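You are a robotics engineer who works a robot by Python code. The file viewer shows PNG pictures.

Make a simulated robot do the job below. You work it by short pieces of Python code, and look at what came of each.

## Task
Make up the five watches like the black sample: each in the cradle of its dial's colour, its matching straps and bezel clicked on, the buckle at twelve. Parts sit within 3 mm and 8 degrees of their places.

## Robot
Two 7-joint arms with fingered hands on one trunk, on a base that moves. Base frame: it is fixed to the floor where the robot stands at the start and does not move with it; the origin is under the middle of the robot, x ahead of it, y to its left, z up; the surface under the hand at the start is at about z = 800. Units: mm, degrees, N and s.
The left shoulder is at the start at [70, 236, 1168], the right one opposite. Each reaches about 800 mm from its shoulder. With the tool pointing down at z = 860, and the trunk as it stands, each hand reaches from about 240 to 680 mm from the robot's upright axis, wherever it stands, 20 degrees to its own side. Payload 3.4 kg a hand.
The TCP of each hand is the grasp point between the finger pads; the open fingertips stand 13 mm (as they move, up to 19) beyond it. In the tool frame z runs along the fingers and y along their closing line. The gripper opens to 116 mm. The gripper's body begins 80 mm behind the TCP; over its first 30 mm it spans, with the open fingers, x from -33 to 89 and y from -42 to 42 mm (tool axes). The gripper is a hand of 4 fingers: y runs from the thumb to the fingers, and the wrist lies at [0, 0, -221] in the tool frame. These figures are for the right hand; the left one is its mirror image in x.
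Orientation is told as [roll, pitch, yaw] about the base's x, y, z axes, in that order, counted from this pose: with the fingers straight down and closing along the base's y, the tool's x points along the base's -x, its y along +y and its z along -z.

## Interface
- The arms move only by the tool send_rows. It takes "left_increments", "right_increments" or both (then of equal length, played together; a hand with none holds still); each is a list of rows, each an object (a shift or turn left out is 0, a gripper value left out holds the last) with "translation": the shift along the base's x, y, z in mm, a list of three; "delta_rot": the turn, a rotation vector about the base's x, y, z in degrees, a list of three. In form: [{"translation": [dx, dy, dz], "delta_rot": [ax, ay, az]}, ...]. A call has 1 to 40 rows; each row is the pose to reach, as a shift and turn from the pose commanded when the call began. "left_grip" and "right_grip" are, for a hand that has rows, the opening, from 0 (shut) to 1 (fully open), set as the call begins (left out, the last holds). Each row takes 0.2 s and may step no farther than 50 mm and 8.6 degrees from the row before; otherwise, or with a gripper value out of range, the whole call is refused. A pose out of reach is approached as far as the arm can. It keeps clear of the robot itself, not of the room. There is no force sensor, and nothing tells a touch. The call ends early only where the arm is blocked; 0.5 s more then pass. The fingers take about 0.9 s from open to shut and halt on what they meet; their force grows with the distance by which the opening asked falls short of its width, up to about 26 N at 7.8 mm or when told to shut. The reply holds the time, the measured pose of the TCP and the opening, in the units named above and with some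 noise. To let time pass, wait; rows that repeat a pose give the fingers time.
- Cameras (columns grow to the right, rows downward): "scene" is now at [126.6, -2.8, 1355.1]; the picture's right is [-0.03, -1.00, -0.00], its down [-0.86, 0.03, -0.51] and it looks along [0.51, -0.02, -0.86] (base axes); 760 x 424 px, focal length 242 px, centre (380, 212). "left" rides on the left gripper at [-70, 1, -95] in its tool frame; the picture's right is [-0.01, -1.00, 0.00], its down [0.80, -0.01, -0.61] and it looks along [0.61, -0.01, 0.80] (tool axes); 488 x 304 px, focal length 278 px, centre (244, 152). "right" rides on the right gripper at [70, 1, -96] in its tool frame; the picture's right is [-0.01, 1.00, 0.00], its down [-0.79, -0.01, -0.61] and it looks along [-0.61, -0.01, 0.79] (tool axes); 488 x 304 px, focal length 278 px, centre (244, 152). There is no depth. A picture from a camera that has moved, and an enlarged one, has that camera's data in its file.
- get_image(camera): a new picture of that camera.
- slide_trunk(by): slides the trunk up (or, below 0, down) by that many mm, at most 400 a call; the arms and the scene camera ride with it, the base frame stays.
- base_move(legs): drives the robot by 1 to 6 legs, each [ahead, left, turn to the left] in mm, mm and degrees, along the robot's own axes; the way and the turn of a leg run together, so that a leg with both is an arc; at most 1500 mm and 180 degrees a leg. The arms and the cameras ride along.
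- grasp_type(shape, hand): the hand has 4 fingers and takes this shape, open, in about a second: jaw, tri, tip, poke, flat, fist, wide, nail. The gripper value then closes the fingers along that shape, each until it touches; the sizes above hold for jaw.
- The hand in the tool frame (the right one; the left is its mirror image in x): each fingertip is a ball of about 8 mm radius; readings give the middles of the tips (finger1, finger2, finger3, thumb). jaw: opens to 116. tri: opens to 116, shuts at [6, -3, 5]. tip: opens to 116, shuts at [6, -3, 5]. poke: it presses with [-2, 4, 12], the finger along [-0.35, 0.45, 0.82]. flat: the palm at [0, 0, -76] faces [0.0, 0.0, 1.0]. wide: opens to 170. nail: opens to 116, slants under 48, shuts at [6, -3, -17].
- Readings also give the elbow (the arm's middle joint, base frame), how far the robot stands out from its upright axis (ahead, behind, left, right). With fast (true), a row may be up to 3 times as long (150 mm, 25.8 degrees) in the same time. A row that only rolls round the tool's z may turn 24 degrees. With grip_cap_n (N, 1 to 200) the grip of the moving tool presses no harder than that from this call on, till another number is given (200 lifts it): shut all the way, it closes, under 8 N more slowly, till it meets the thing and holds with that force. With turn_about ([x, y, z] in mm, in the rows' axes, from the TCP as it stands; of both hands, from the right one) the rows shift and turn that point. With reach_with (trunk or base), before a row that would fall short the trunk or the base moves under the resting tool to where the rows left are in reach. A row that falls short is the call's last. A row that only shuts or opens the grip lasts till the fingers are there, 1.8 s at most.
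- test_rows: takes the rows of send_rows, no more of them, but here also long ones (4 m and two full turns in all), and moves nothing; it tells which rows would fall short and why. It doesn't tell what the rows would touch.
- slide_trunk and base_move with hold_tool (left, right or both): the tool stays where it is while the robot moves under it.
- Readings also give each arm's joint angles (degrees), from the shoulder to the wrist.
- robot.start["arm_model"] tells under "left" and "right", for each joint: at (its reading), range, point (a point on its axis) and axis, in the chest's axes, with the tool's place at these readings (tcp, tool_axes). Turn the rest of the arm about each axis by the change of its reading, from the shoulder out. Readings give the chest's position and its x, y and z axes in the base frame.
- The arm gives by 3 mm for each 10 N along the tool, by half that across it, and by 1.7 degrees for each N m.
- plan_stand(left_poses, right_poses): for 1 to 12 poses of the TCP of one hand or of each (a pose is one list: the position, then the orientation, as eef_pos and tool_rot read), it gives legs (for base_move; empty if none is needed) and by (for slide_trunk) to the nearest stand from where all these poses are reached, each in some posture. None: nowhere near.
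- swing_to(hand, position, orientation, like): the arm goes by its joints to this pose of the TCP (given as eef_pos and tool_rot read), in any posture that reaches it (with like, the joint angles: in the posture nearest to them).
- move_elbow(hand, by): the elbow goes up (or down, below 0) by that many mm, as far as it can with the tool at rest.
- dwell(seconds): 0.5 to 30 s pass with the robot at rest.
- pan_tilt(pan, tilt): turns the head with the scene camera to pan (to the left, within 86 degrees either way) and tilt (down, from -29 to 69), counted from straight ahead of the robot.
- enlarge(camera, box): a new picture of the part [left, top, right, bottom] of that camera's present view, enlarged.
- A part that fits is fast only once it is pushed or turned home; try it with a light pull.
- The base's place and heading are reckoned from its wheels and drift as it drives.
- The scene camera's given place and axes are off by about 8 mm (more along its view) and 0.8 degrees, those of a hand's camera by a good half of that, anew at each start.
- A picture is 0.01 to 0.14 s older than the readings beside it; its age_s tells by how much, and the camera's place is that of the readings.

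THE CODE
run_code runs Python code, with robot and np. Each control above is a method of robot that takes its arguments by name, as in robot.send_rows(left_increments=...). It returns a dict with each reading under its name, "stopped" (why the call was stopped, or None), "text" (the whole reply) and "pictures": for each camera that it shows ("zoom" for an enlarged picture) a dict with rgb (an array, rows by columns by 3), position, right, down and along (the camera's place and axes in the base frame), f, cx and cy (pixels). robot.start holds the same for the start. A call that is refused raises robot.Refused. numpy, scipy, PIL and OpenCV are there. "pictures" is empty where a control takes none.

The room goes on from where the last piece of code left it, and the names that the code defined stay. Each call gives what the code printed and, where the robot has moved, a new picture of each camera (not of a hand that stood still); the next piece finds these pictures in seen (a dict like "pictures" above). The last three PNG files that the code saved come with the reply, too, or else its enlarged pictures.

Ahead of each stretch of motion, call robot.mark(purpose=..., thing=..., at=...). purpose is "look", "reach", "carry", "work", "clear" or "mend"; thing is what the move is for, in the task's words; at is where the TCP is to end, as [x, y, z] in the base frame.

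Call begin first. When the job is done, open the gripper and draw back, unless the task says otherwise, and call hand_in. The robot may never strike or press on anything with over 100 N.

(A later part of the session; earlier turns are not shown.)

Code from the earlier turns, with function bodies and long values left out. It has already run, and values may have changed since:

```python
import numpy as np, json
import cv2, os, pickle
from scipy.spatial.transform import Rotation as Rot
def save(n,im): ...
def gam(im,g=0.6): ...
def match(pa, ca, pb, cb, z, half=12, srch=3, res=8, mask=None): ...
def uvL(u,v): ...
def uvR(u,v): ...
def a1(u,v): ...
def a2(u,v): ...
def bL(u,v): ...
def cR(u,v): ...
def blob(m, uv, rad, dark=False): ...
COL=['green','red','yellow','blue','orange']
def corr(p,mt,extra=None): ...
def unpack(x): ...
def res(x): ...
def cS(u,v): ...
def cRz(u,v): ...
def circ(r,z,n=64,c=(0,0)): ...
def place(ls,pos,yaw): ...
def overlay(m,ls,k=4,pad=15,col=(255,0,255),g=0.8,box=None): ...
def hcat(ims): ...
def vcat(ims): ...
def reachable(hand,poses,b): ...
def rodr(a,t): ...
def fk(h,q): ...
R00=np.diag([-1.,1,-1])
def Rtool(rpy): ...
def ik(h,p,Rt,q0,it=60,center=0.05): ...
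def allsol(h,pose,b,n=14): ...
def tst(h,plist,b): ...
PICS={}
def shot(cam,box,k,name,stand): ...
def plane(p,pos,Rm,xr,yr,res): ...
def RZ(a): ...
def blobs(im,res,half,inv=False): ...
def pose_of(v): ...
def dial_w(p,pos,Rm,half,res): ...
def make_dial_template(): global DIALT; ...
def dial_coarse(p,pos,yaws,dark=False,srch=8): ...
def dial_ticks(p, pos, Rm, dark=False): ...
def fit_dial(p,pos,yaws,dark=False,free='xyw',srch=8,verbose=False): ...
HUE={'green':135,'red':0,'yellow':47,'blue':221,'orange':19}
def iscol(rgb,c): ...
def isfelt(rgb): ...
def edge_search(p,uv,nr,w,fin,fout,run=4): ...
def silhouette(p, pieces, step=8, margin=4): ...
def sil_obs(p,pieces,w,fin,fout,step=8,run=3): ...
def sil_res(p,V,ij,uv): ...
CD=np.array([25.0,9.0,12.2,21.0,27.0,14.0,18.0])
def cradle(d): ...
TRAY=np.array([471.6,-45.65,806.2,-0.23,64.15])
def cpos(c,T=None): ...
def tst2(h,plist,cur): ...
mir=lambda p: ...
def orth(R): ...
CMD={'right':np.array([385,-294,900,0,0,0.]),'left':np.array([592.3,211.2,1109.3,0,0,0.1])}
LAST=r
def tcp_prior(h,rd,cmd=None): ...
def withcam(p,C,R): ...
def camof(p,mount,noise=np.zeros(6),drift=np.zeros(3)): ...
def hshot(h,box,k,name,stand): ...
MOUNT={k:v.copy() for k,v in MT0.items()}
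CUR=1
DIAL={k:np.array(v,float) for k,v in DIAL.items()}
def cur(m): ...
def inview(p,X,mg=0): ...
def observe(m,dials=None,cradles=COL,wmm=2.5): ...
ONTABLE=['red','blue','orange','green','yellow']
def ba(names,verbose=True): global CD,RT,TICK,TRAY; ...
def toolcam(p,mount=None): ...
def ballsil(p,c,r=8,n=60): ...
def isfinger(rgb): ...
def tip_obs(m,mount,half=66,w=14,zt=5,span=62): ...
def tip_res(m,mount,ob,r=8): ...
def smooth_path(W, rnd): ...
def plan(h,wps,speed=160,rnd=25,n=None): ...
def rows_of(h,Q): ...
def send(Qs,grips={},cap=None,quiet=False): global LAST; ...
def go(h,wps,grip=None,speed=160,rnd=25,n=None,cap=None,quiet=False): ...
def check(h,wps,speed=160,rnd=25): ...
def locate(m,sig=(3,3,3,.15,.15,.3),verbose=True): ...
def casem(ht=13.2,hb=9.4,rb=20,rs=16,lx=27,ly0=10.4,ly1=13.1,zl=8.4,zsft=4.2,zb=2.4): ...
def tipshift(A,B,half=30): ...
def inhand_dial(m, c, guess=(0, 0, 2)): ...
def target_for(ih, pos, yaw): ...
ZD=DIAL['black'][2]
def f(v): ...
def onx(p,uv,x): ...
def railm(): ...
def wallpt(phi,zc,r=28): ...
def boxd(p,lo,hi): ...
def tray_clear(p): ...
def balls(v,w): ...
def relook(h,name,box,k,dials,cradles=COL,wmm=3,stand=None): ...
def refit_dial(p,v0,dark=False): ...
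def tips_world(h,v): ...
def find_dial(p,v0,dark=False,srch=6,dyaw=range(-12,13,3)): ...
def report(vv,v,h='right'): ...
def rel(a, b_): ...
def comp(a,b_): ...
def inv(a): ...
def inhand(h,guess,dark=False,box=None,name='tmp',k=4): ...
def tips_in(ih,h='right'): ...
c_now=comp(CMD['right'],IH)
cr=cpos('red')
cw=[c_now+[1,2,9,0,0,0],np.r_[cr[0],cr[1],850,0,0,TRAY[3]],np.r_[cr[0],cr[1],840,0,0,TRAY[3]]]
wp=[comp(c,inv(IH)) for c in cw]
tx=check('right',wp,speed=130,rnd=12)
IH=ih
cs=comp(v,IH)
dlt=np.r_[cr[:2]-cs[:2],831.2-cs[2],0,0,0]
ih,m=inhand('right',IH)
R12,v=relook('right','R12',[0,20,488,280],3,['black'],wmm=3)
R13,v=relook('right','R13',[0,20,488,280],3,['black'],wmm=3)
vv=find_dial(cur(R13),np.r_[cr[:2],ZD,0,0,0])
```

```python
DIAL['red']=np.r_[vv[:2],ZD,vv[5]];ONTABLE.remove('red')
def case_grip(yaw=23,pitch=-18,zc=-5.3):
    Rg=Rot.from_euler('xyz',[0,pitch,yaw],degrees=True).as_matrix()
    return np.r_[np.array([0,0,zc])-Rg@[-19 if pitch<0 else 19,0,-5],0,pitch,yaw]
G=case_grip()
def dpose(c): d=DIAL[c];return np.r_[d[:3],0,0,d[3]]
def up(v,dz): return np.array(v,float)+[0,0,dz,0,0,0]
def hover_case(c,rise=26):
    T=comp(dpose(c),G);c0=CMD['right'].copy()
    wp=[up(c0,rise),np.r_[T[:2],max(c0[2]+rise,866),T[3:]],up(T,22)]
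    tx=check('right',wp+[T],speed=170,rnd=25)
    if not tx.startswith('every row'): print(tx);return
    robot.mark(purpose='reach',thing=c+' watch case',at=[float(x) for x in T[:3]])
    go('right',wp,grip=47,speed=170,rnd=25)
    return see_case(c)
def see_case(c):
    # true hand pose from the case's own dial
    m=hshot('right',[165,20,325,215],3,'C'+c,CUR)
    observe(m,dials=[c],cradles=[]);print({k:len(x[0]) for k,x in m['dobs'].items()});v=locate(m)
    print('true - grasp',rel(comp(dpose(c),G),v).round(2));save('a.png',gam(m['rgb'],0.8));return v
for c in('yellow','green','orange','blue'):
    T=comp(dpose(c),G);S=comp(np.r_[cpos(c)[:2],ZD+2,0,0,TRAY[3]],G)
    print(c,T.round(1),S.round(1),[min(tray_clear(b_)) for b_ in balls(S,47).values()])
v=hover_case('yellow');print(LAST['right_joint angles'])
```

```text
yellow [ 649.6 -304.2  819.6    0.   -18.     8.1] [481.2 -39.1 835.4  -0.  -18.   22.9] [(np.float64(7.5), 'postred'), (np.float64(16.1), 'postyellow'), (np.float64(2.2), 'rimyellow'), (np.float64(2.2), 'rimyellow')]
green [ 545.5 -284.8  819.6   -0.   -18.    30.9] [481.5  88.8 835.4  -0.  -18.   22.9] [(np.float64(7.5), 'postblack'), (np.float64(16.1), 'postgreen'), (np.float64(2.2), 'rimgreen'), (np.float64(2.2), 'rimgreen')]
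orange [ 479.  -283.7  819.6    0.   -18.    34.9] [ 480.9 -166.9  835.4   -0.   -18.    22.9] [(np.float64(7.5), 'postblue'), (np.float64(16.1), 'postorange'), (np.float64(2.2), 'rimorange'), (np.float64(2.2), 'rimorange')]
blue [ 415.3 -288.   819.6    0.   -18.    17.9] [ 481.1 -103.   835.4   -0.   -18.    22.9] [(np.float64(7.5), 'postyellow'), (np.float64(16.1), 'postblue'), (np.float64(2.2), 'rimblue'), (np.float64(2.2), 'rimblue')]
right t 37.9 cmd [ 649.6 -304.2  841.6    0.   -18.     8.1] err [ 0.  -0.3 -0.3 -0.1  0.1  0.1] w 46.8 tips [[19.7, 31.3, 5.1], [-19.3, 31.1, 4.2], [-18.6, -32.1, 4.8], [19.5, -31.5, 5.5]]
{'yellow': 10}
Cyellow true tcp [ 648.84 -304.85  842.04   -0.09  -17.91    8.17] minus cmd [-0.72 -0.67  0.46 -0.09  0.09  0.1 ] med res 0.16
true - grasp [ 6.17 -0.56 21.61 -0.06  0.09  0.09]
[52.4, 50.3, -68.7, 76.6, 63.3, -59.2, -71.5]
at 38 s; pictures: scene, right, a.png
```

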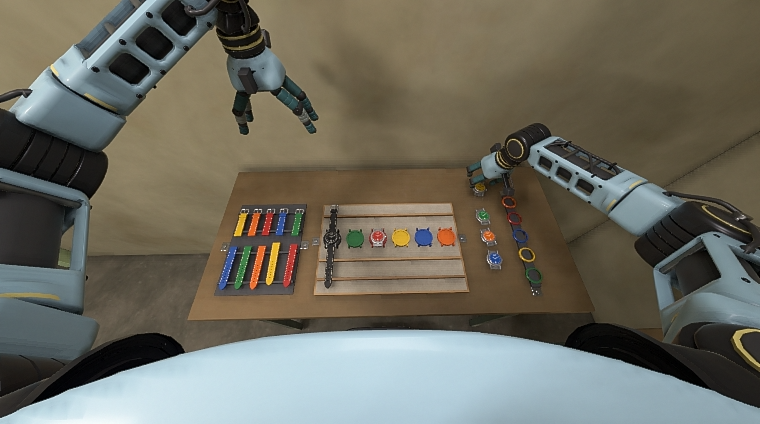

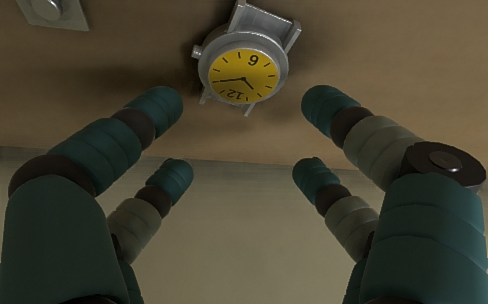

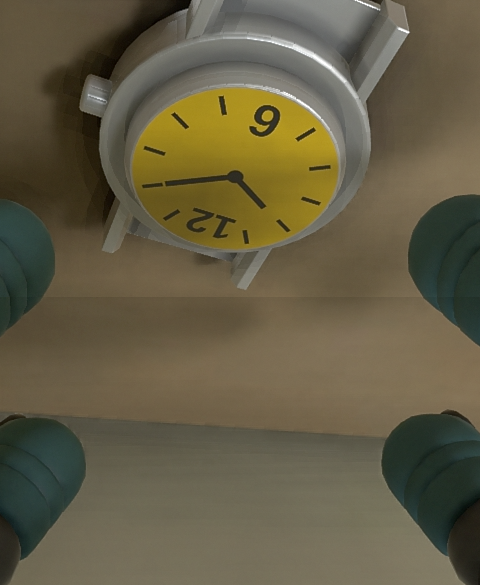

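```python
def pick_case(c,v):
    global IH
    T=comp(dpose(c),G);off=v-CMD['right'];off[3:]=0
    go('right',[up(T-off,-1.0)],speed=55)
    v=see_case(c);e=v-T
    if np.hypot(*e[:2])>1.1 or e[2]>0.6:
        go('right',[CMD['right']-np.r_[e[:2],max(0,e[2]+0.3),0,0,0]],n=1);v=see_case(c)
    go('right',[CMD['right']],grip=28,n=1,cap=4)
    ih,m=inhand('right',inv(G),c=='yellow',box=[170,25,320,150])
    print(ih if ih is None else (ih.round(2),tips_in(ih)));save('a.png',gam(m['rgb'],0.8))
    if ih is not None: IH=ih
    return ih
print(inv(G).round(2))
ih=pick_case('yellow',v)
```

```text
[-17.36  -0.     0.04  -7.24  16.53 -24.05]
right t 39.0 cmd [ 650.3 -303.5  818.1    0.   -18.     8.1] err [ 0.9  1.   1.5 -0.1  0.1  0.1] w 47.3 tips [[19.7, 31.3, 5.1], [-19.3, 31.1, 4.2], [-18.6, -32.1, 4.8], [17.5, -31.2, 5.1]]
{'yellow': 10}
Cyellow true tcp [ 649.66 -302.81  821.08   -0.09  -17.94    8.19] minus cmd [-0.63  0.7   2.96 -0.09  0.06  0.12] med res 0.2
true - grasp [ 0.74  1.34  1.34 -0.05  0.06  0.12]
right t 39.6 cmd [ 650.2 -304.9  816.3    0.   -18.     8.1] err [-0.5  1.7  3.7 -0.1  0.1  0.1] w 46.9 tips [[19.4, 31.7, 3.9], [-19.3, 31.1, 4.2], [-18.6, -32.1, 4.8], [17.8, -30.9, 5.2]]
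{'yellow': 10}
Cyellow true tcp [ 649.51 -303.09  820.9    -0.1   -17.94    8.18] minus cmd [-0.68  1.79  4.58 -0.1   0.06  0.11] med res 0.21
true - grasp [ 0.5   1.09  1.22 -0.06  0.06  0.11]
right t 40.4 cmd [ 650.2 -304.9  816.3    0.   -18.     8.1] err [-1.   0.7  4.2 -0.   0.2  0. ] w 33.8 tips [[19.3, 26.3, 5.4], [-19.1, 22.7, 4.5], [-18.7, -22.5, 3.2], [18.0, -25.4, 4.9]]
(array([-16.99,   0.71,  -1.86,  -7.27,  16.4 , -24.37]), '(r 25.6 phi -26 z -4.1) (r 41.5 phi 35 z 8.6) (r 41.5 phi 101 z 9.7) (r 26.1 phi 157 z -3.2)')
at 40 s; pictures: scene, right, a.png
```

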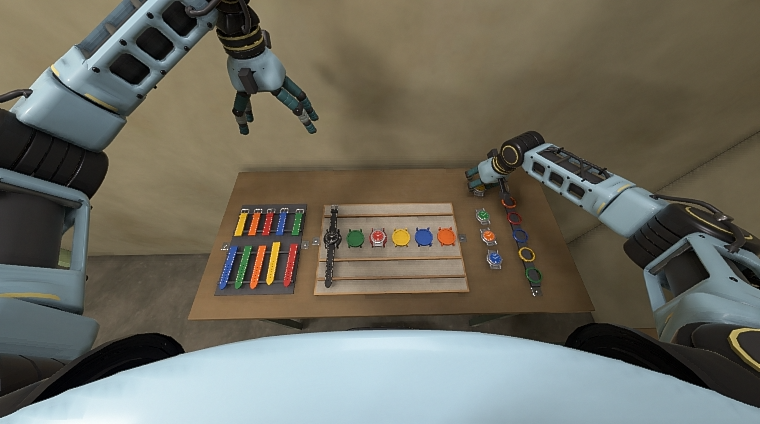

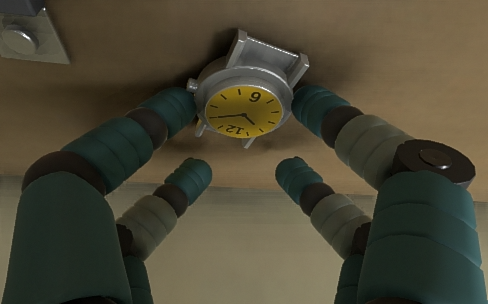

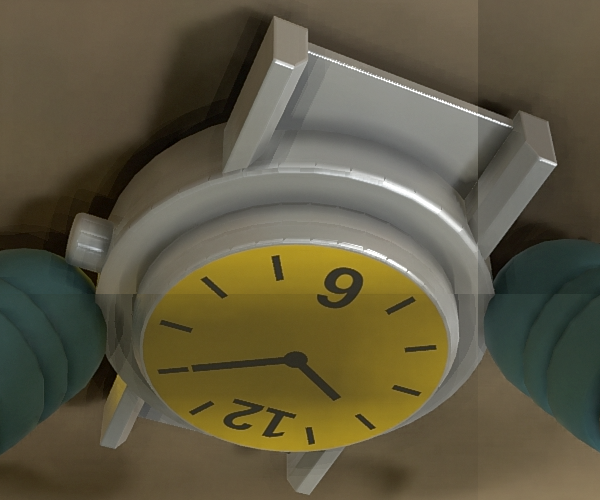

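```python
robot.mark(purpose='carry',thing='yellow watch case to the yellow cradle',at=[481.2,-39.1,835])
r=go('right',[up(CMD['right'],11)],speed=50)
ih,m=inhand('right',IH,True,box=[170,25,320,150]);print(ih.round(2),tips_in(ih))
r=robot.dwell(seconds=1.0);LAST=r
ih,m=inhand('right',IH,True,box=[170,25,320,150]);print(ih.round(2),tips_in(ih),r['t'])
save('a.png',gam(m['rgb'],0.8))
```

```text
right t 41.7 cmd [ 650.2 -304.9  827.3    0.   -18.     8.1] err [-0.3 -1.3  0.6 -0.1  0.2  0.1] w 33.4 tips [[18.6, 26.2, 4.3], [-19.7, 19.5, 2.5], [-19.1, -18.2, 3.2], [18.9, -24.6, 4.6]]
[-17.33   0.29  -1.5   -6.9   17.1  -25.09] (r 25.9 phi -25 z -3.4) (r 40.4 phi 37 z 10.4) (r 39.6 phi 94 z 10.2) (r 24.9 phi 157 z -3.1)
[-17.33   0.29  -1.51  -6.89  17.1  -25.08] (r 25.9 phi -25 z -3.4) (r 40.4 phi 37 z 10.4) (r 39.6 phi 94 z 10.2) (r 24.9 phi 157 z -3.1) 42.7
at 43 s; pictures: scene, right, a.png
```

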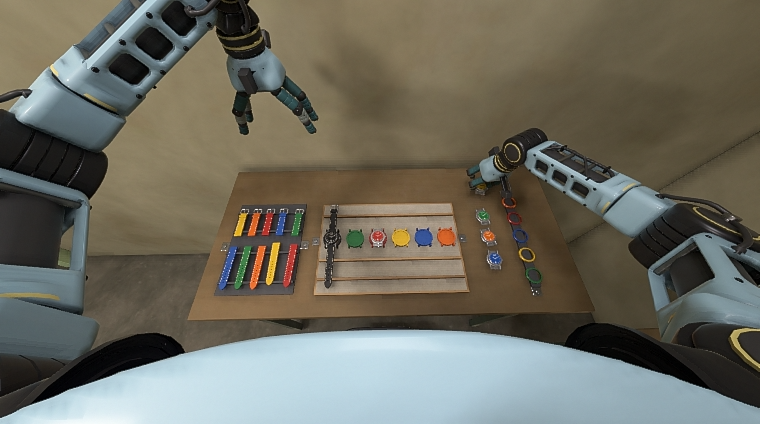

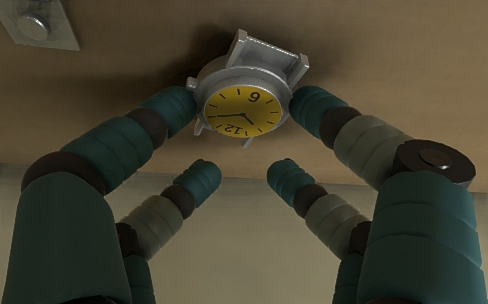

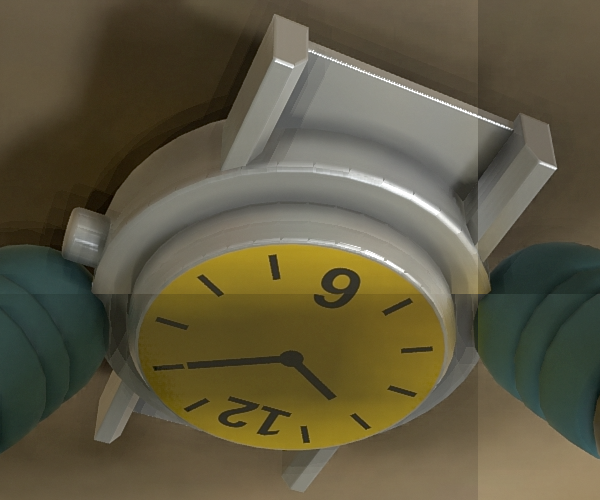

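```python
def seat(c): return np.r_[cpos(c)[:2],ZD,0,0,TRAY[3]]
def placed(): return ['black']+[c for c in COL if c not in ONTABLE]
def see_held(c,wmm=3):
    global IH
    m,v=relook('right','H'+c,[0,0,488,200],3,[],wmm=wmm)
    q=dict(m);q['tcp']=np.zeros(6);ih=find_dial(camof(q,MOUNT['right']),IH,c=='yellow')
    save('a.png',gam(m['rgb'],0.8))
    if ih is None: print('NO DIAL');return None,v
    IH=ih;cs=comp(v,ih);print('ih',ih.round(2),tips_in(ih));print('case - seat',(cs-seat(c)).round(2));return cs,v
def carry_case(c,speed=130):
    S=seat(c);c0=comp(CMD['right'],IH)
    cw=[np.r_[c0[:2],848,c0[3:]],np.r_[S[:2],850,S[3:]],up(S,11)]
    wp=[comp(x,inv(IH)) for x in cw]
    tx=check('right',wp,speed=speed,rnd=25)
    if not tx.startswith('every row'): print(tx);return
    robot.mark(purpose='carry',thing=c+' watch case to the '+c+' cradle',at=[float(x) for x in comp(S,inv(IH))[:3]])
    go('right',wp,speed=speed,rnd=25)
    return see_held(c,4)
IH=ih
cs,v=carry_case('yellow')
```

```text
right t 47.7 cmd [480.7 -39.2 846.   -0.9 -18.4  24.1] err [-0.5 -0.5  1.9  0.2 -0.  -0.2] w 33.4 tips [[18.6, 26.2, 4.3], [-19.7, 19.5, 2.5], [-19.1, -18.2, 3.2], [18.9, -24.6, 4.6]]
({}, {'red': 26, 'yellow': 13, 'blue': 38})
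Hyellow true tcp [480.92 -39.15 847.5   -0.74 -18.43  23.9 ] minus cmd [ 0.23  0.06  1.51  0.17 -0.05 -0.16] med res 0.25
ih [-17.69   0.24  -1.79  -8.21  17.33 -25.68] (r 26.0 phi -25 z -2.6) (r 40.4 phi 37 z 11.6) (r 39.8 phi 93 z 10.7) (r 24.8 phi 156 z -3.1)
case - seat [ 0.01 -0.04 12.11 -0.97  0.31 -0.64]
at 48 s; pictures: scene, right, a.png
```

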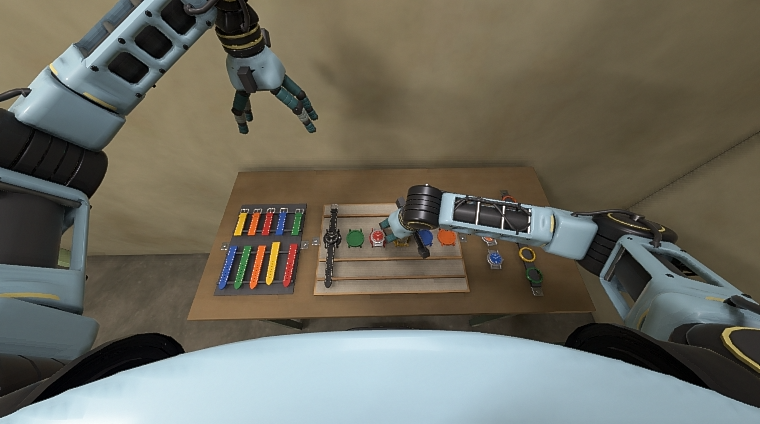

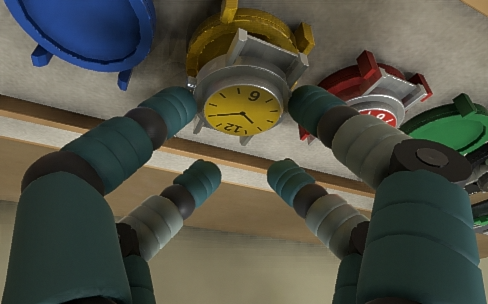

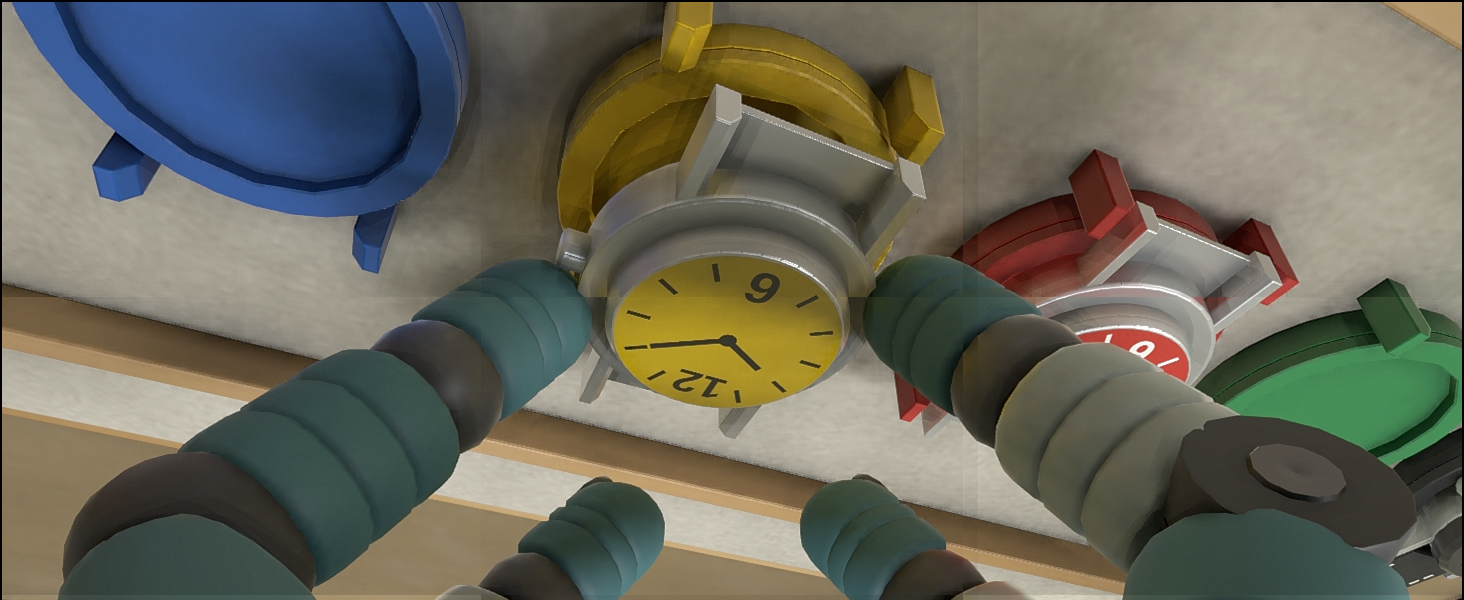

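```python
def move_part(cs,target,h='right',**kw):
    # shift the command by what takes the part from cs to target
    v_=comp(cs,inv(IH));w_=comp(target,inv(IH));return CMD[h]+(w_-v_)
def set_case(c,cs,zrel=0.5):
    S=seat(c)
    a=move_part(cs,up(S,7.5));b_=move_part(cs,up(S,3.5))
    go('right',[a,b_],speed=30,rnd=2)
    cs,v=see_held(c)
    if cs is None or np.hypot(*(cs-S)[:2])>1.3: print('not centred');return cs
    go('right',[move_part(cs,up(S,zrel))],n=2)
    robot.mark(purpose='clear',thing=c+' watch case',at=[float(x) for x in CMD['right'][:3]+[0,0,26]])
    go('right',[CMD['right']],grip=47,n=1)
    m,v=relook('right','P'+c,[0,0,488,200],3,[])
    vv=find_dial(cur(m),S,c=='yellow');print('placed - seat',(vv-S).round(2));save('a.png',gam(m['rgb'],0.8))
    DIAL[c]=np.r_[vv[:2],ZD,vv[5]];ONTABLE.remove(c);return vv
vv=set_case('yellow',cs)
```

```text
right t 49.2 cmd [480.6 -39.1 837.6  -0.1 -19.1  24.4] err [ 0.1  0.8  0.5 -0.2  0.1  0.1] w 33.0 tips [[19.5, 25.9, 5.3], [-19.7, 19.5, 2.5], [-19.1, -18.2, 3.2], [18.9, -24.6, 4.6]]
({}, {'red': 23, 'yellow': 14, 'blue': 31})
Hyellow true tcp [481.27 -38.53 838.93  -0.28 -19.14  24.62] minus cmd [ 0.7   0.59  1.36 -0.17 -0.07  0.17] med res 0.28
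ih [-17.56   0.21  -1.99  -7.87  17.42 -25.63] (r 25.7 phi -26 z -3.9) (r 40.3 phi 37 z 11.6) (r 39.6 phi 93 z 10.9) (r 24.8 phi 157 z -2.8)
case - seat [ 0.7   0.48  3.2   0.04 -0.06  0.28]
right t 50.2 cmd [479.9 -39.7 834.9  -0.1 -19.   24.2] err [ 0.7 -0.5  0.9 -0.1 -0.  -0.2] w 33.0 tips [[18.7, 26.1, 4.2], [-19.7, 19.5, 2.5], [-19.1, -18.2, 3.2], [18.9, -24.6, 4.6]]
right t 51.5 cmd [479.9 -39.7 834.9  -0.1 -19.   24.2] err [ 0.8 -0.5  1.1 -0.1 -0.  -0.2] w 47.1 tips [[18.9, 31.2, 3.6], [-19.1, 29.5, 4.5], [-18.6, -31.1, 4.7], [19.0, -32.1, 4.7]]
({}, {'red': 26, 'yellow': 23, 'blue': 35})
Pyellow true tcp [480.15 -39.72 837.01  -0.29 -19.06  24.09] minus cmd [ 0.24 -0.04  2.15 -0.17 -0.07 -0.08] med res 0.3
placed - seat [-0.4  -0.47  0.01  0.19 -0.17 -0.02]
at 52 s; pictures: scene, right, a.png
```

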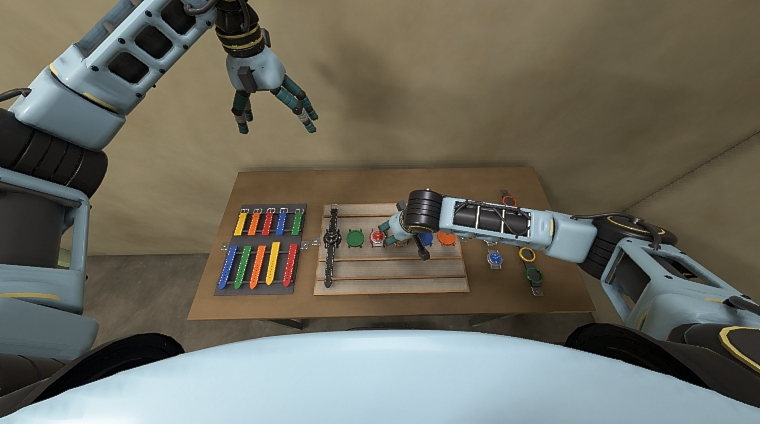

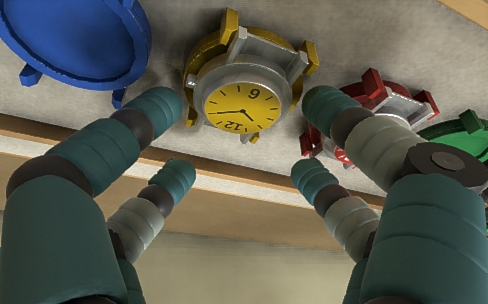

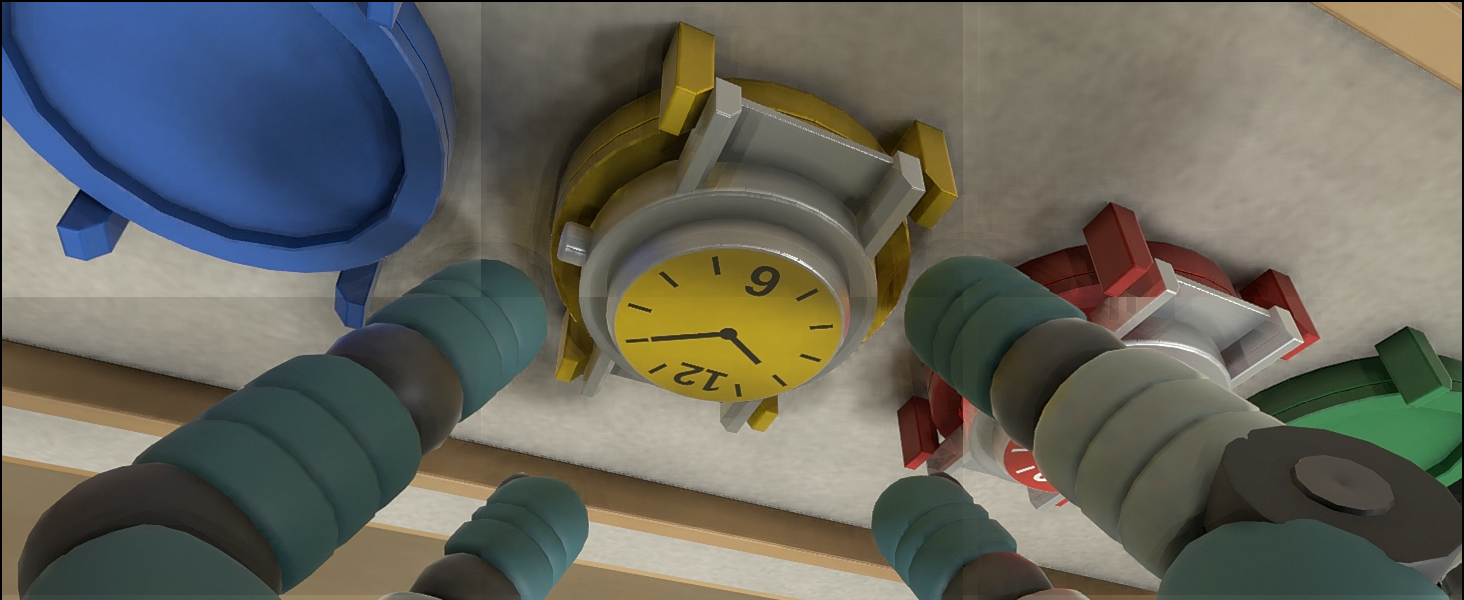

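```python
G=case_grip(23,-10,-4.6)
def pick_case(c,v):
    global IH
    T=comp(dpose(c),G);off=v-CMD['right'];off[3:]=0
    go('right',[up(T-off,-1.6)],speed=55)
    v=see_case(c);e=v-T
    if np.hypot(*e[:2])>1.6 or e[2]>1.0:
        print('off; not closing');return None
    go('right',[CMD['right']],grip=28,n=1,cap=4)
    ih,m=inhand('right',inv(G),c=='yellow',box=[170,25,320,160])
    print(ih if ih is None else (ih.round(2),tips_in(ih)));save('a.png',gam(m['rgb'],0.8))
    if ih is not None: IH=ih
    return ih
v=hover_case('green')
ih=pick_case('green',v)
```

```text
right t 55.2 cmd [ 546.7 -284.2  839.9    0.   -10.    30.9] err [1.3 0.8 0.7 0.1 0.  0.1] w 47.6 tips [[18.9, 31.2, 3.6], [-19.1, 29.5, 4.5], [-18.6, -31.1, 4.7], [19.0, -32.1, 4.7]]
{'green': 10}
Cgreen true tcp [ 547.72 -282.43  840.36   -0.    -10.     30.97] minus cmd [ 1.07  1.74  0.48 -0.   -0.    0.08] med res 0.15
true - grasp [ 5.69  0.95 21.83  0.01 -0.    0.08]
right t 56.4 cmd [ 545.6 -285.9  815.8    0.   -10.    30.9] err [-0.8  1.   2.3 -0.   0.   0.1] w 47.6 tips [[18.9, 31.2, 3.6], [-19.1, 29.5, 4.5], [-18.6, -31.1, 4.7], [19.0, -32.1, 4.7]]
{'green': 10}
Cgreen true tcp [ 545.03 -284.32  818.18   -0.06   -9.99   30.94] minus cmd [-0.56  1.59  2.39 -0.06  0.01  0.05] med res 0.23
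true - grasp [-1.4   0.71  0.56 -0.05  0.01  0.05]
off; not closing
at 56 s; pictures: scene, right, a.png
```

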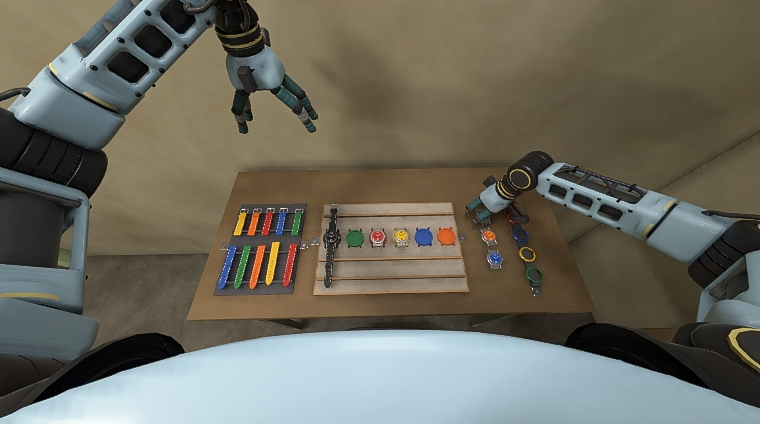

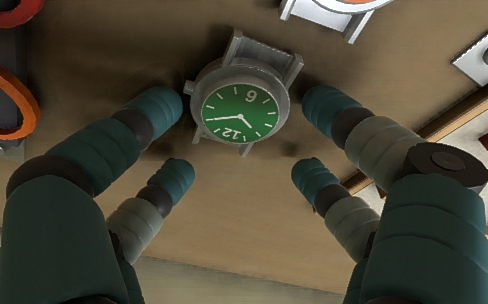

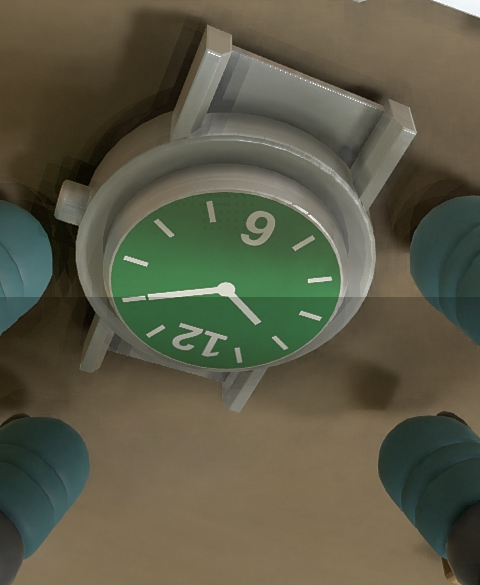

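```python
def close_case(c,shift=(0,0)):
    global IH
    go('right',[CMD['right']+np.r_[shift,0,0,0,0]],grip=28,n=2,cap=4)
    if LAST['right_width']>37.5: go('right',[CMD['right']],grip=28,n=1)
    ih,m=inhand('right',inv(G),c=='yellow',box=[170,25,320,160])
    print(ih if ih is None else (ih.round(2),tips_in(ih)));save('a.png',gam(m['rgb'],0.8))
    if ih is not None: IH=ih
    return ih
ih=close_case('green',(1.4,0))
def grip_ok(ih):
    ps2,Rm2=pose_of(ih);q=np.array([Rm2.T@(R00@np.array(LAST['right_fingertips'][i])-ps2) for i in(0,3)])
    return np.hypot(q[:,0],q[:,1]).mean()<26.9 and q[:,2].mean()<-3.0
print(grip_ok(ih))
if grip_ok(ih): cs,v=carry_case('green')
```

```text
right t 57.4 cmd [ 547.  -285.9  815.8    0.   -10.    30.9] err [-2.4  0.7  2.4 -0.   0.1  0.1] w 34.2 tips [[18.7, 27.1, 5.4], [-19.0, 22.4, 4.5], [-19.0, -19.6, 2.8], [17.6, -26.2, 4.6]]
(array([-16.41,   0.55,  -1.24,  -3.7 ,   9.02, -24.21]), '(r 26.6 phi -27 z -4.6) (r 41.6 phi 34 z 2.7) (r 40.5 phi 96 z 4.6) (r 26.8 phi 157 z -3.4)')
True
right t 62.8 cmd [481.1  88.3 843.1  -0.3  -9.7  23.8] err [ 1.   1.  -1.7 -0.1  0.1 -0. ] w 32.4 tips [[18.7, 27.1, 5.4], [-18.5, 19.7, 2.5], [-18.5, -17.8, 3.7], [18.7, -25.1, 3.7]]
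({}, {'red': 24})
Hgreen true tcp [482.46  89.61 843.19  -0.38  -9.64  23.99] minus cmd [ 1.35  1.29  0.09 -0.06  0.1   0.17] med res 0.84
ih [-16.26   1.    -2.12  -5.88   9.89 -24.79] (r 26.2 phi -28 z -3.1) (r 38.9 phi 37 z 6.9) (r 39.2 phi 94 z 4.9) (r 26.1 phi 160 z -2.6)
case - seat [ 1.45  1.77 10.28 -2.19  0.97 -0.35]
at 63 s; pictures: scene, right, a.png
```

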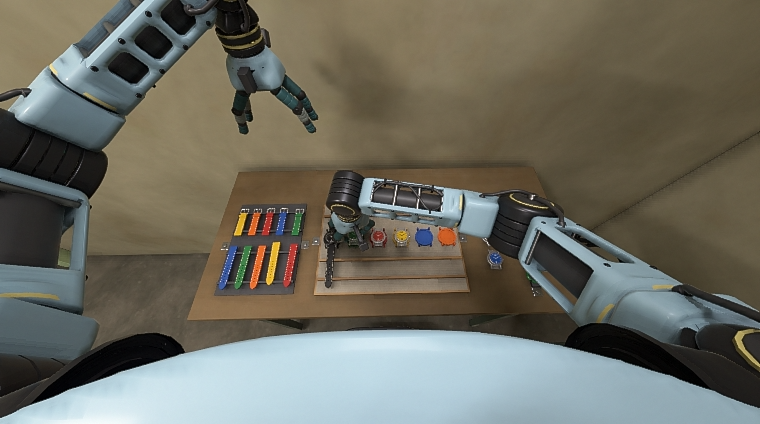

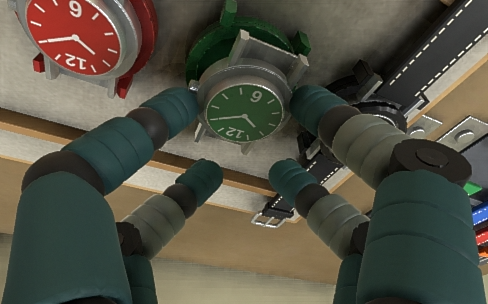

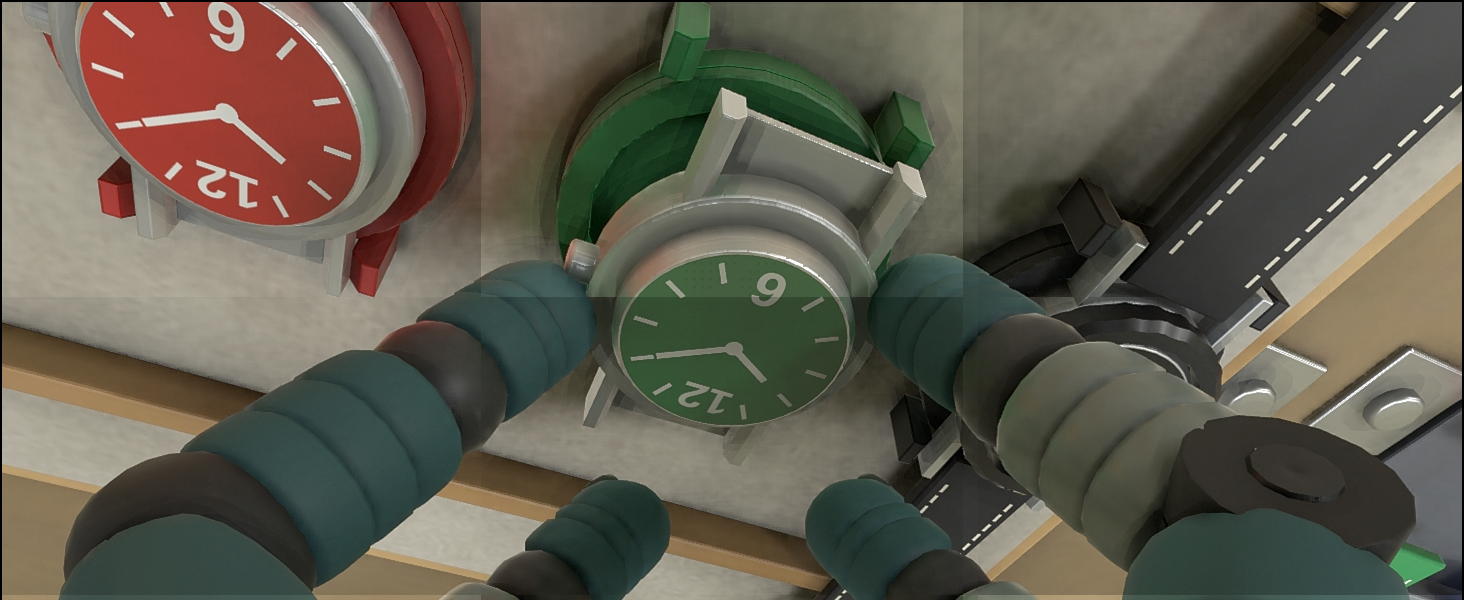

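```python
def isfelt(rgb):
    h=cv2.cvtColor((rgb/255.).astype(np.float32),cv2.COLOR_RGB2HSV);return (h[...,1]<0.42)&(h[...,2]>0.12)&((h[...,0]<105)|(h[...,1]<0.1))
def iscol(rgb,c):
    h=cv2.cvtColor((rgb/255.).astype(np.float32),cv2.COLOR_RGB2HSV)
    dh=abs((h[...,0]-HUE[c]+180)%360-180)
    return (dh<{'green':22,'red':13,'yellow':12,'blue':18,'orange':13}[c])&(h[...,1]>{'green':.4,'red':.5,'yellow':.6,'blue':.42,'orange':.6}[c])&(h[...,2]>0.05)
def show_obs(m,k=1.3):
    p=cur(m);im=gam(cv2.resize(m['rgb'],None,fx=k,fy=k),0.7).copy();V=np.vstack(cradle(CD))@RZ(TRAY[3]).T
    for c,(ij,uv) in m['cobs'].items():
        r_=sil_res(p,V+cpos(c),ij,uv)
        for q,e in zip(uv,r_): cv2.circle(im,tuple(np.round(q*k).astype(int)),2,(0,255,255) if abs(e)<1.5 else (255,0,255),-1)
    for c,(ii,uv) in m['dobs'].items():
        for q in uv: cv2.circle(im,tuple(np.round(q*k).astype(int)),2,(0,0,0),-1)
    return im
m=PICS['Hgreen'];m['noise']=np.zeros(6)
for w in(4,2,1): print(observe(m,dials=placed(),wmm=w));v=locate(m)
q=dict(m);q['tcp']=np.zeros(6);p=camof(q,MOUNT['right']);print(len(dial_ticks(p,*pose_of(IH))))
cs=comp(v,IH);print((cs-seat('green')).round(2))
save('a.png',show_obs(m))
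```

```text
({'red': 9}, {'green': 16, 'red': 45})
Hgreen true tcp [481.95  89.77 843.49  -0.41  -9.69  24.13] minus cmd [ 0.83  1.45  0.39 -0.1   0.04  0.31] med res 0.56
({'red': 9}, {'green': 13, 'red': 40})
Hgreen true tcp [482.08  89.68 843.46  -0.31  -9.71  24.1 ] minus cmd [ 0.97  1.36  0.36 -0.    0.02  0.28] med res 0.55
({'red': 9}, {'green': 12, 'red': 36})
Hgreen true tcp [482.1   89.68 843.46  -0.31  -9.69  24.09] minus cmd [0.99 1.36 0.35 0.   0.05 0.27] med res 0.45
10
[ 1.1   1.81 10.53 -2.11  0.95 -0.24]
at 63 s; pictures: a.png
```

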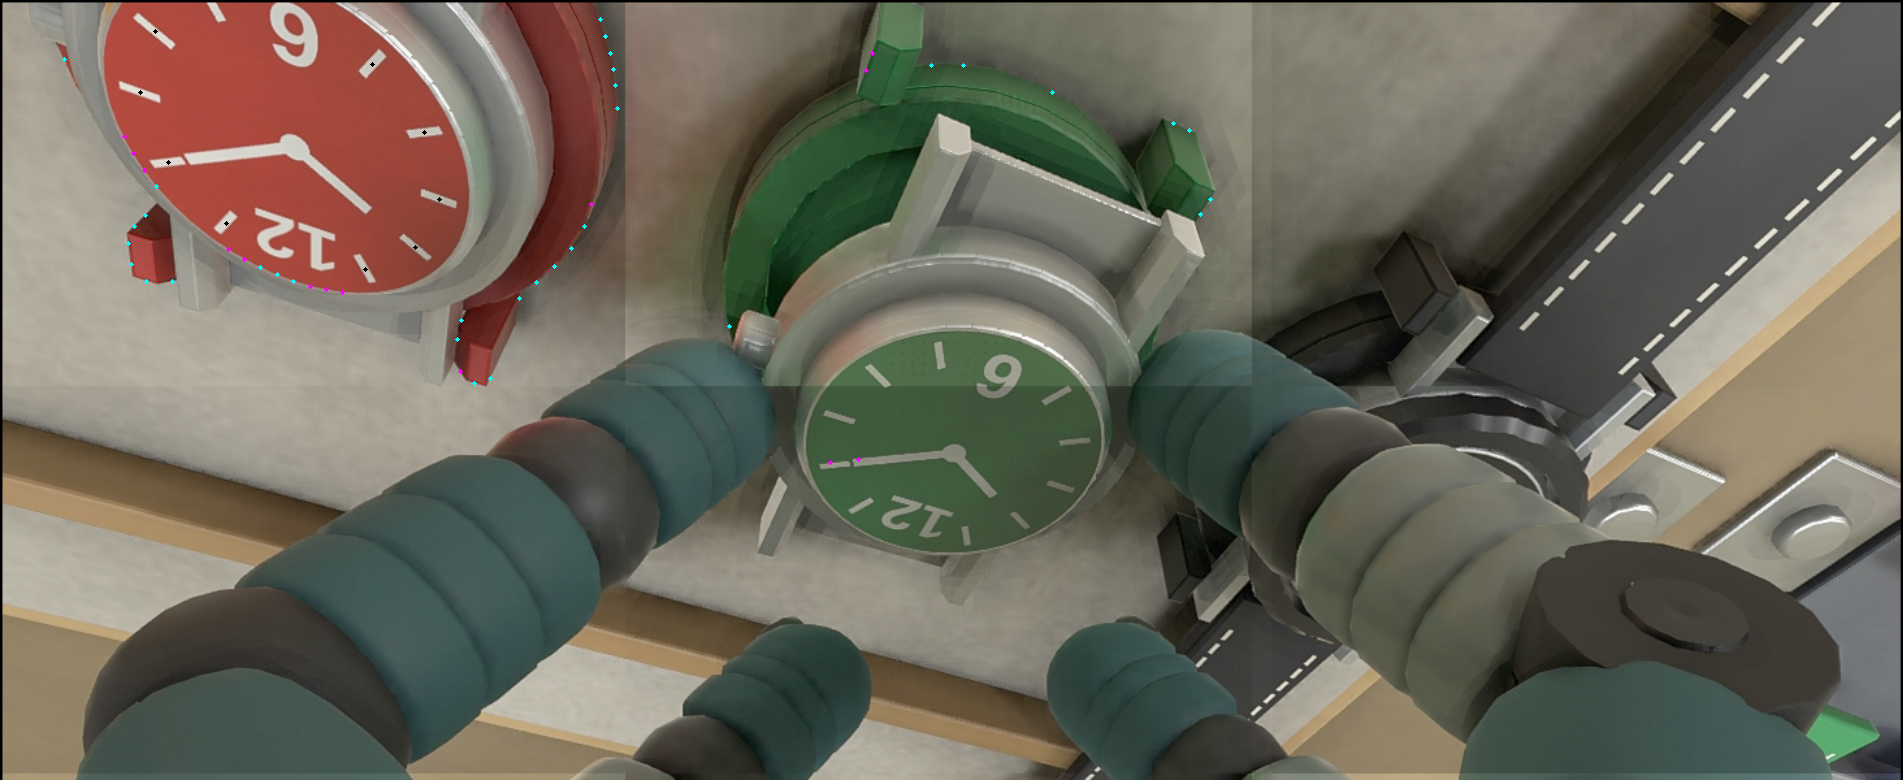

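```python
def see_held(c,wmm=3):
    global IH
    m,v=relook('right','H'+c,[0,0,488,200],3,placed(),wmm=wmm)
    q=dict(m);q['tcp']=np.zeros(6);ih=find_dial(camof(q,MOUNT['right']),IH,c=='yellow')
    save('a.png',show_obs(m,1))
    if ih is None: print('NO DIAL');return None,v
    IH=ih;cs=comp(v,ih);print('ih',ih.round(2),tips_in(ih));print('case - seat',(cs-seat(c)).round(2));return cs,v
def set_case(c,cs,zrel=0.5):
    S=seat(c)
    a=move_part(cs,up(S,7.5));b_=move_part(cs,up(S,3.5))
    go('right',[a,b_],speed=30,rnd=2)
    cs,v=see_held(c)
    if cs is None or np.hypot(*(cs-S)[:2])>1.4: print('not centred');return cs
    return release_case(c,cs,zrel)
def release_case(c,cs,zrel=0.5):
    S=seat(c)
    go('right',[move_part(cs,up(S,zrel))],n=2)
    robot.mark(purpose='clear',thing=c+' watch case',at=[float(x) for x in CMD['right'][:3]+[0,0,26]])
    go('right',[CMD['right']],grip=45,n=1)
    m,v=relook('right','P'+c,[0,0,488,200],3,placed())
    vv=find_dial(cur(m),S,c=='yellow');print('placed - seat',(vv-S).round(2));save('a.png',gam(m['rgb'],0.8))
    DIAL[c]=np.r_[vv[:2],ZD,vv[5]];ONTABLE.remove(c);return vv
vv=set_case('green',cs)
```

```text
right t 64.2 cmd [479.9  86.4 836.5   1.2 -11.5  23.8] err [-0.2 -0.9 -0.7 -0.2  0.1  0.3] w 32.4 tips [[18.7, 27.1, 5.4], [-18.5, 19.7, 2.5], [-18.5, -17.8, 3.7], [18.7, -25.1, 3.7]]
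({'red': 10}, {'green': 17, 'red': 43})
Hgreen true tcp [480.92  85.84 837.06   0.98 -11.34  24.03] minus cmd [ 1.01 -0.54  0.54 -0.27  0.13  0.28] med res 0.47
ih [-16.26   1.    -2.12  -5.85   9.92 -24.77] (r 26.2 phi -28 z -3.2) (r 38.9 phi 37 z 6.9) (r 39.2 phi 94 z 5.0) (r 26.1 phi 160 z -2.6)
case - seat [ 0.03 -1.9   3.7  -0.25 -0.   -0.02]
not centred
at 64 s; pictures: scene, right, a.png
```

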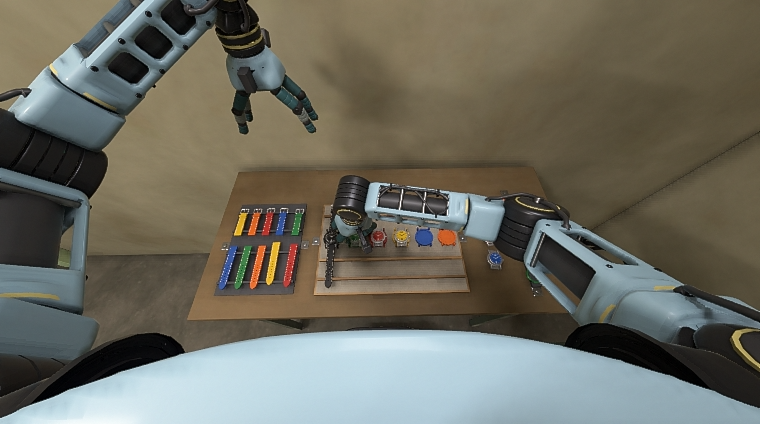

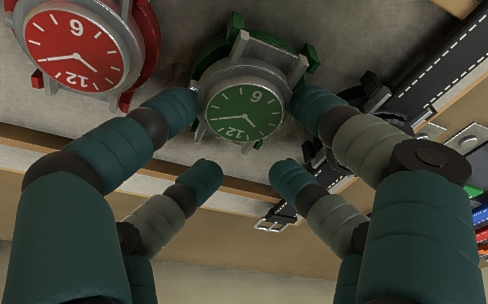

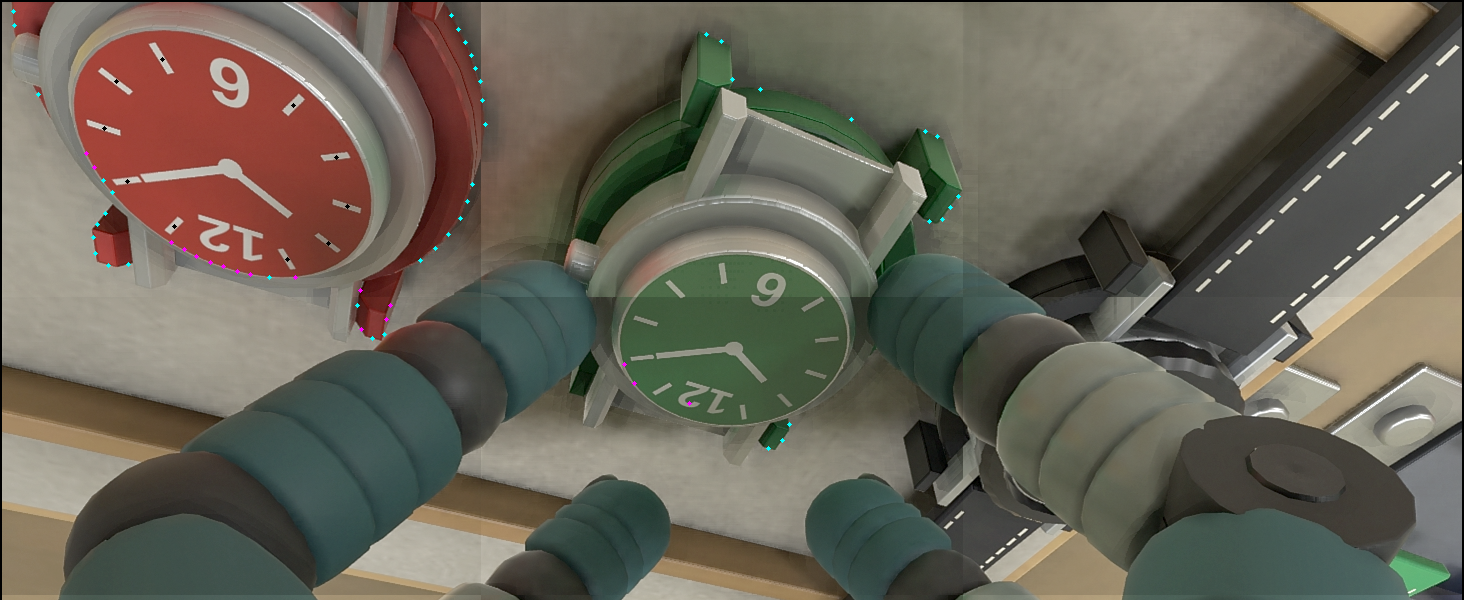

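```python
S=seat('green')
go('right',[CMD['right']+[0,2.1,-0.6,0,0,0],CMD['right']+[0,2.1,-2.9,0,0,0]],n=3,rnd=0.5)
cs,v=see_held('green')
def let_go(c):
    S=seat(c)
    robot.mark(purpose='clear',thing=c+' watch case',at=[float(x) for x in CMD['right'][:3]+[0,0,26]])
    go('right',[CMD['right']],grip=45,n=1)
    m,v=relook('right','P'+c,[0,0,488,200],3,placed())
    vv=find_dial(cur(m),S,c=='yellow');print('placed - seat',(vv-S).round(2));save('a.png',gam(m['rgb'],0.8))
    DIAL[c]=np.r_[vv[:2],ZD,vv[5]];ONTABLE.remove(c);return vv
if np.hypot(*(cs-S)[:2])<0.9 and (cs-S)[2]<2.2: vv=let_go('green')
```

```text
right t 65.3 cmd [479.9  88.5 833.6   1.2 -11.5  23.8] err [-0.5  0.3 -0.3 -0.2  0.1  0.3] w 32.6 tips [[19.8, 25.8, 6.0], [-18.5, 19.7, 2.5], [-18.5, -17.8, 3.7], [18.7, -25.1, 3.7]]
({'red': 10}, {'green': 19, 'red': 38})
Hgreen true tcp [480.25  88.44 834.05   1.03 -11.36  24.02] minus cmd [ 0.34 -0.04  0.43 -0.22  0.11  0.27] med res 0.48
ih [-16.12   0.83  -2.02  -5.8    9.93 -24.72] (r 25.2 phi -31 z -4.1) (r 38.8 phi 37 z 6.8) (r 39.0 phi 94 z 4.8) (r 26.0 phi 161 z -2.7)
case - seat [-0.47  0.58  0.81 -0.15  0.01  0.03]
right t 66.6 cmd [479.9  88.5 833.6   1.2 -11.5  23.8] err [-0.3  0.4 -0.8 -0.2  0.1  0.3] w 45.0 tips [[19.8, 31.1, 5.5], [-18.7, 30.7, 3.2], [-19.2, -30.2, 5.3], [18.3, -31.1, 4.5]]
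({'red': 10}, {'green': 24, 'red': 35})
Pgreen true tcp [480.42  88.59 833.52   1.04 -11.36  24.02] minus cmd [ 0.51  0.11 -0.1  -0.2   0.12  0.27] med res 0.51
placed - seat [-0.1   0.3  -0.19  0.22 -0.12 -0.27]
at 67 s; pictures: scene, right, a.png
```

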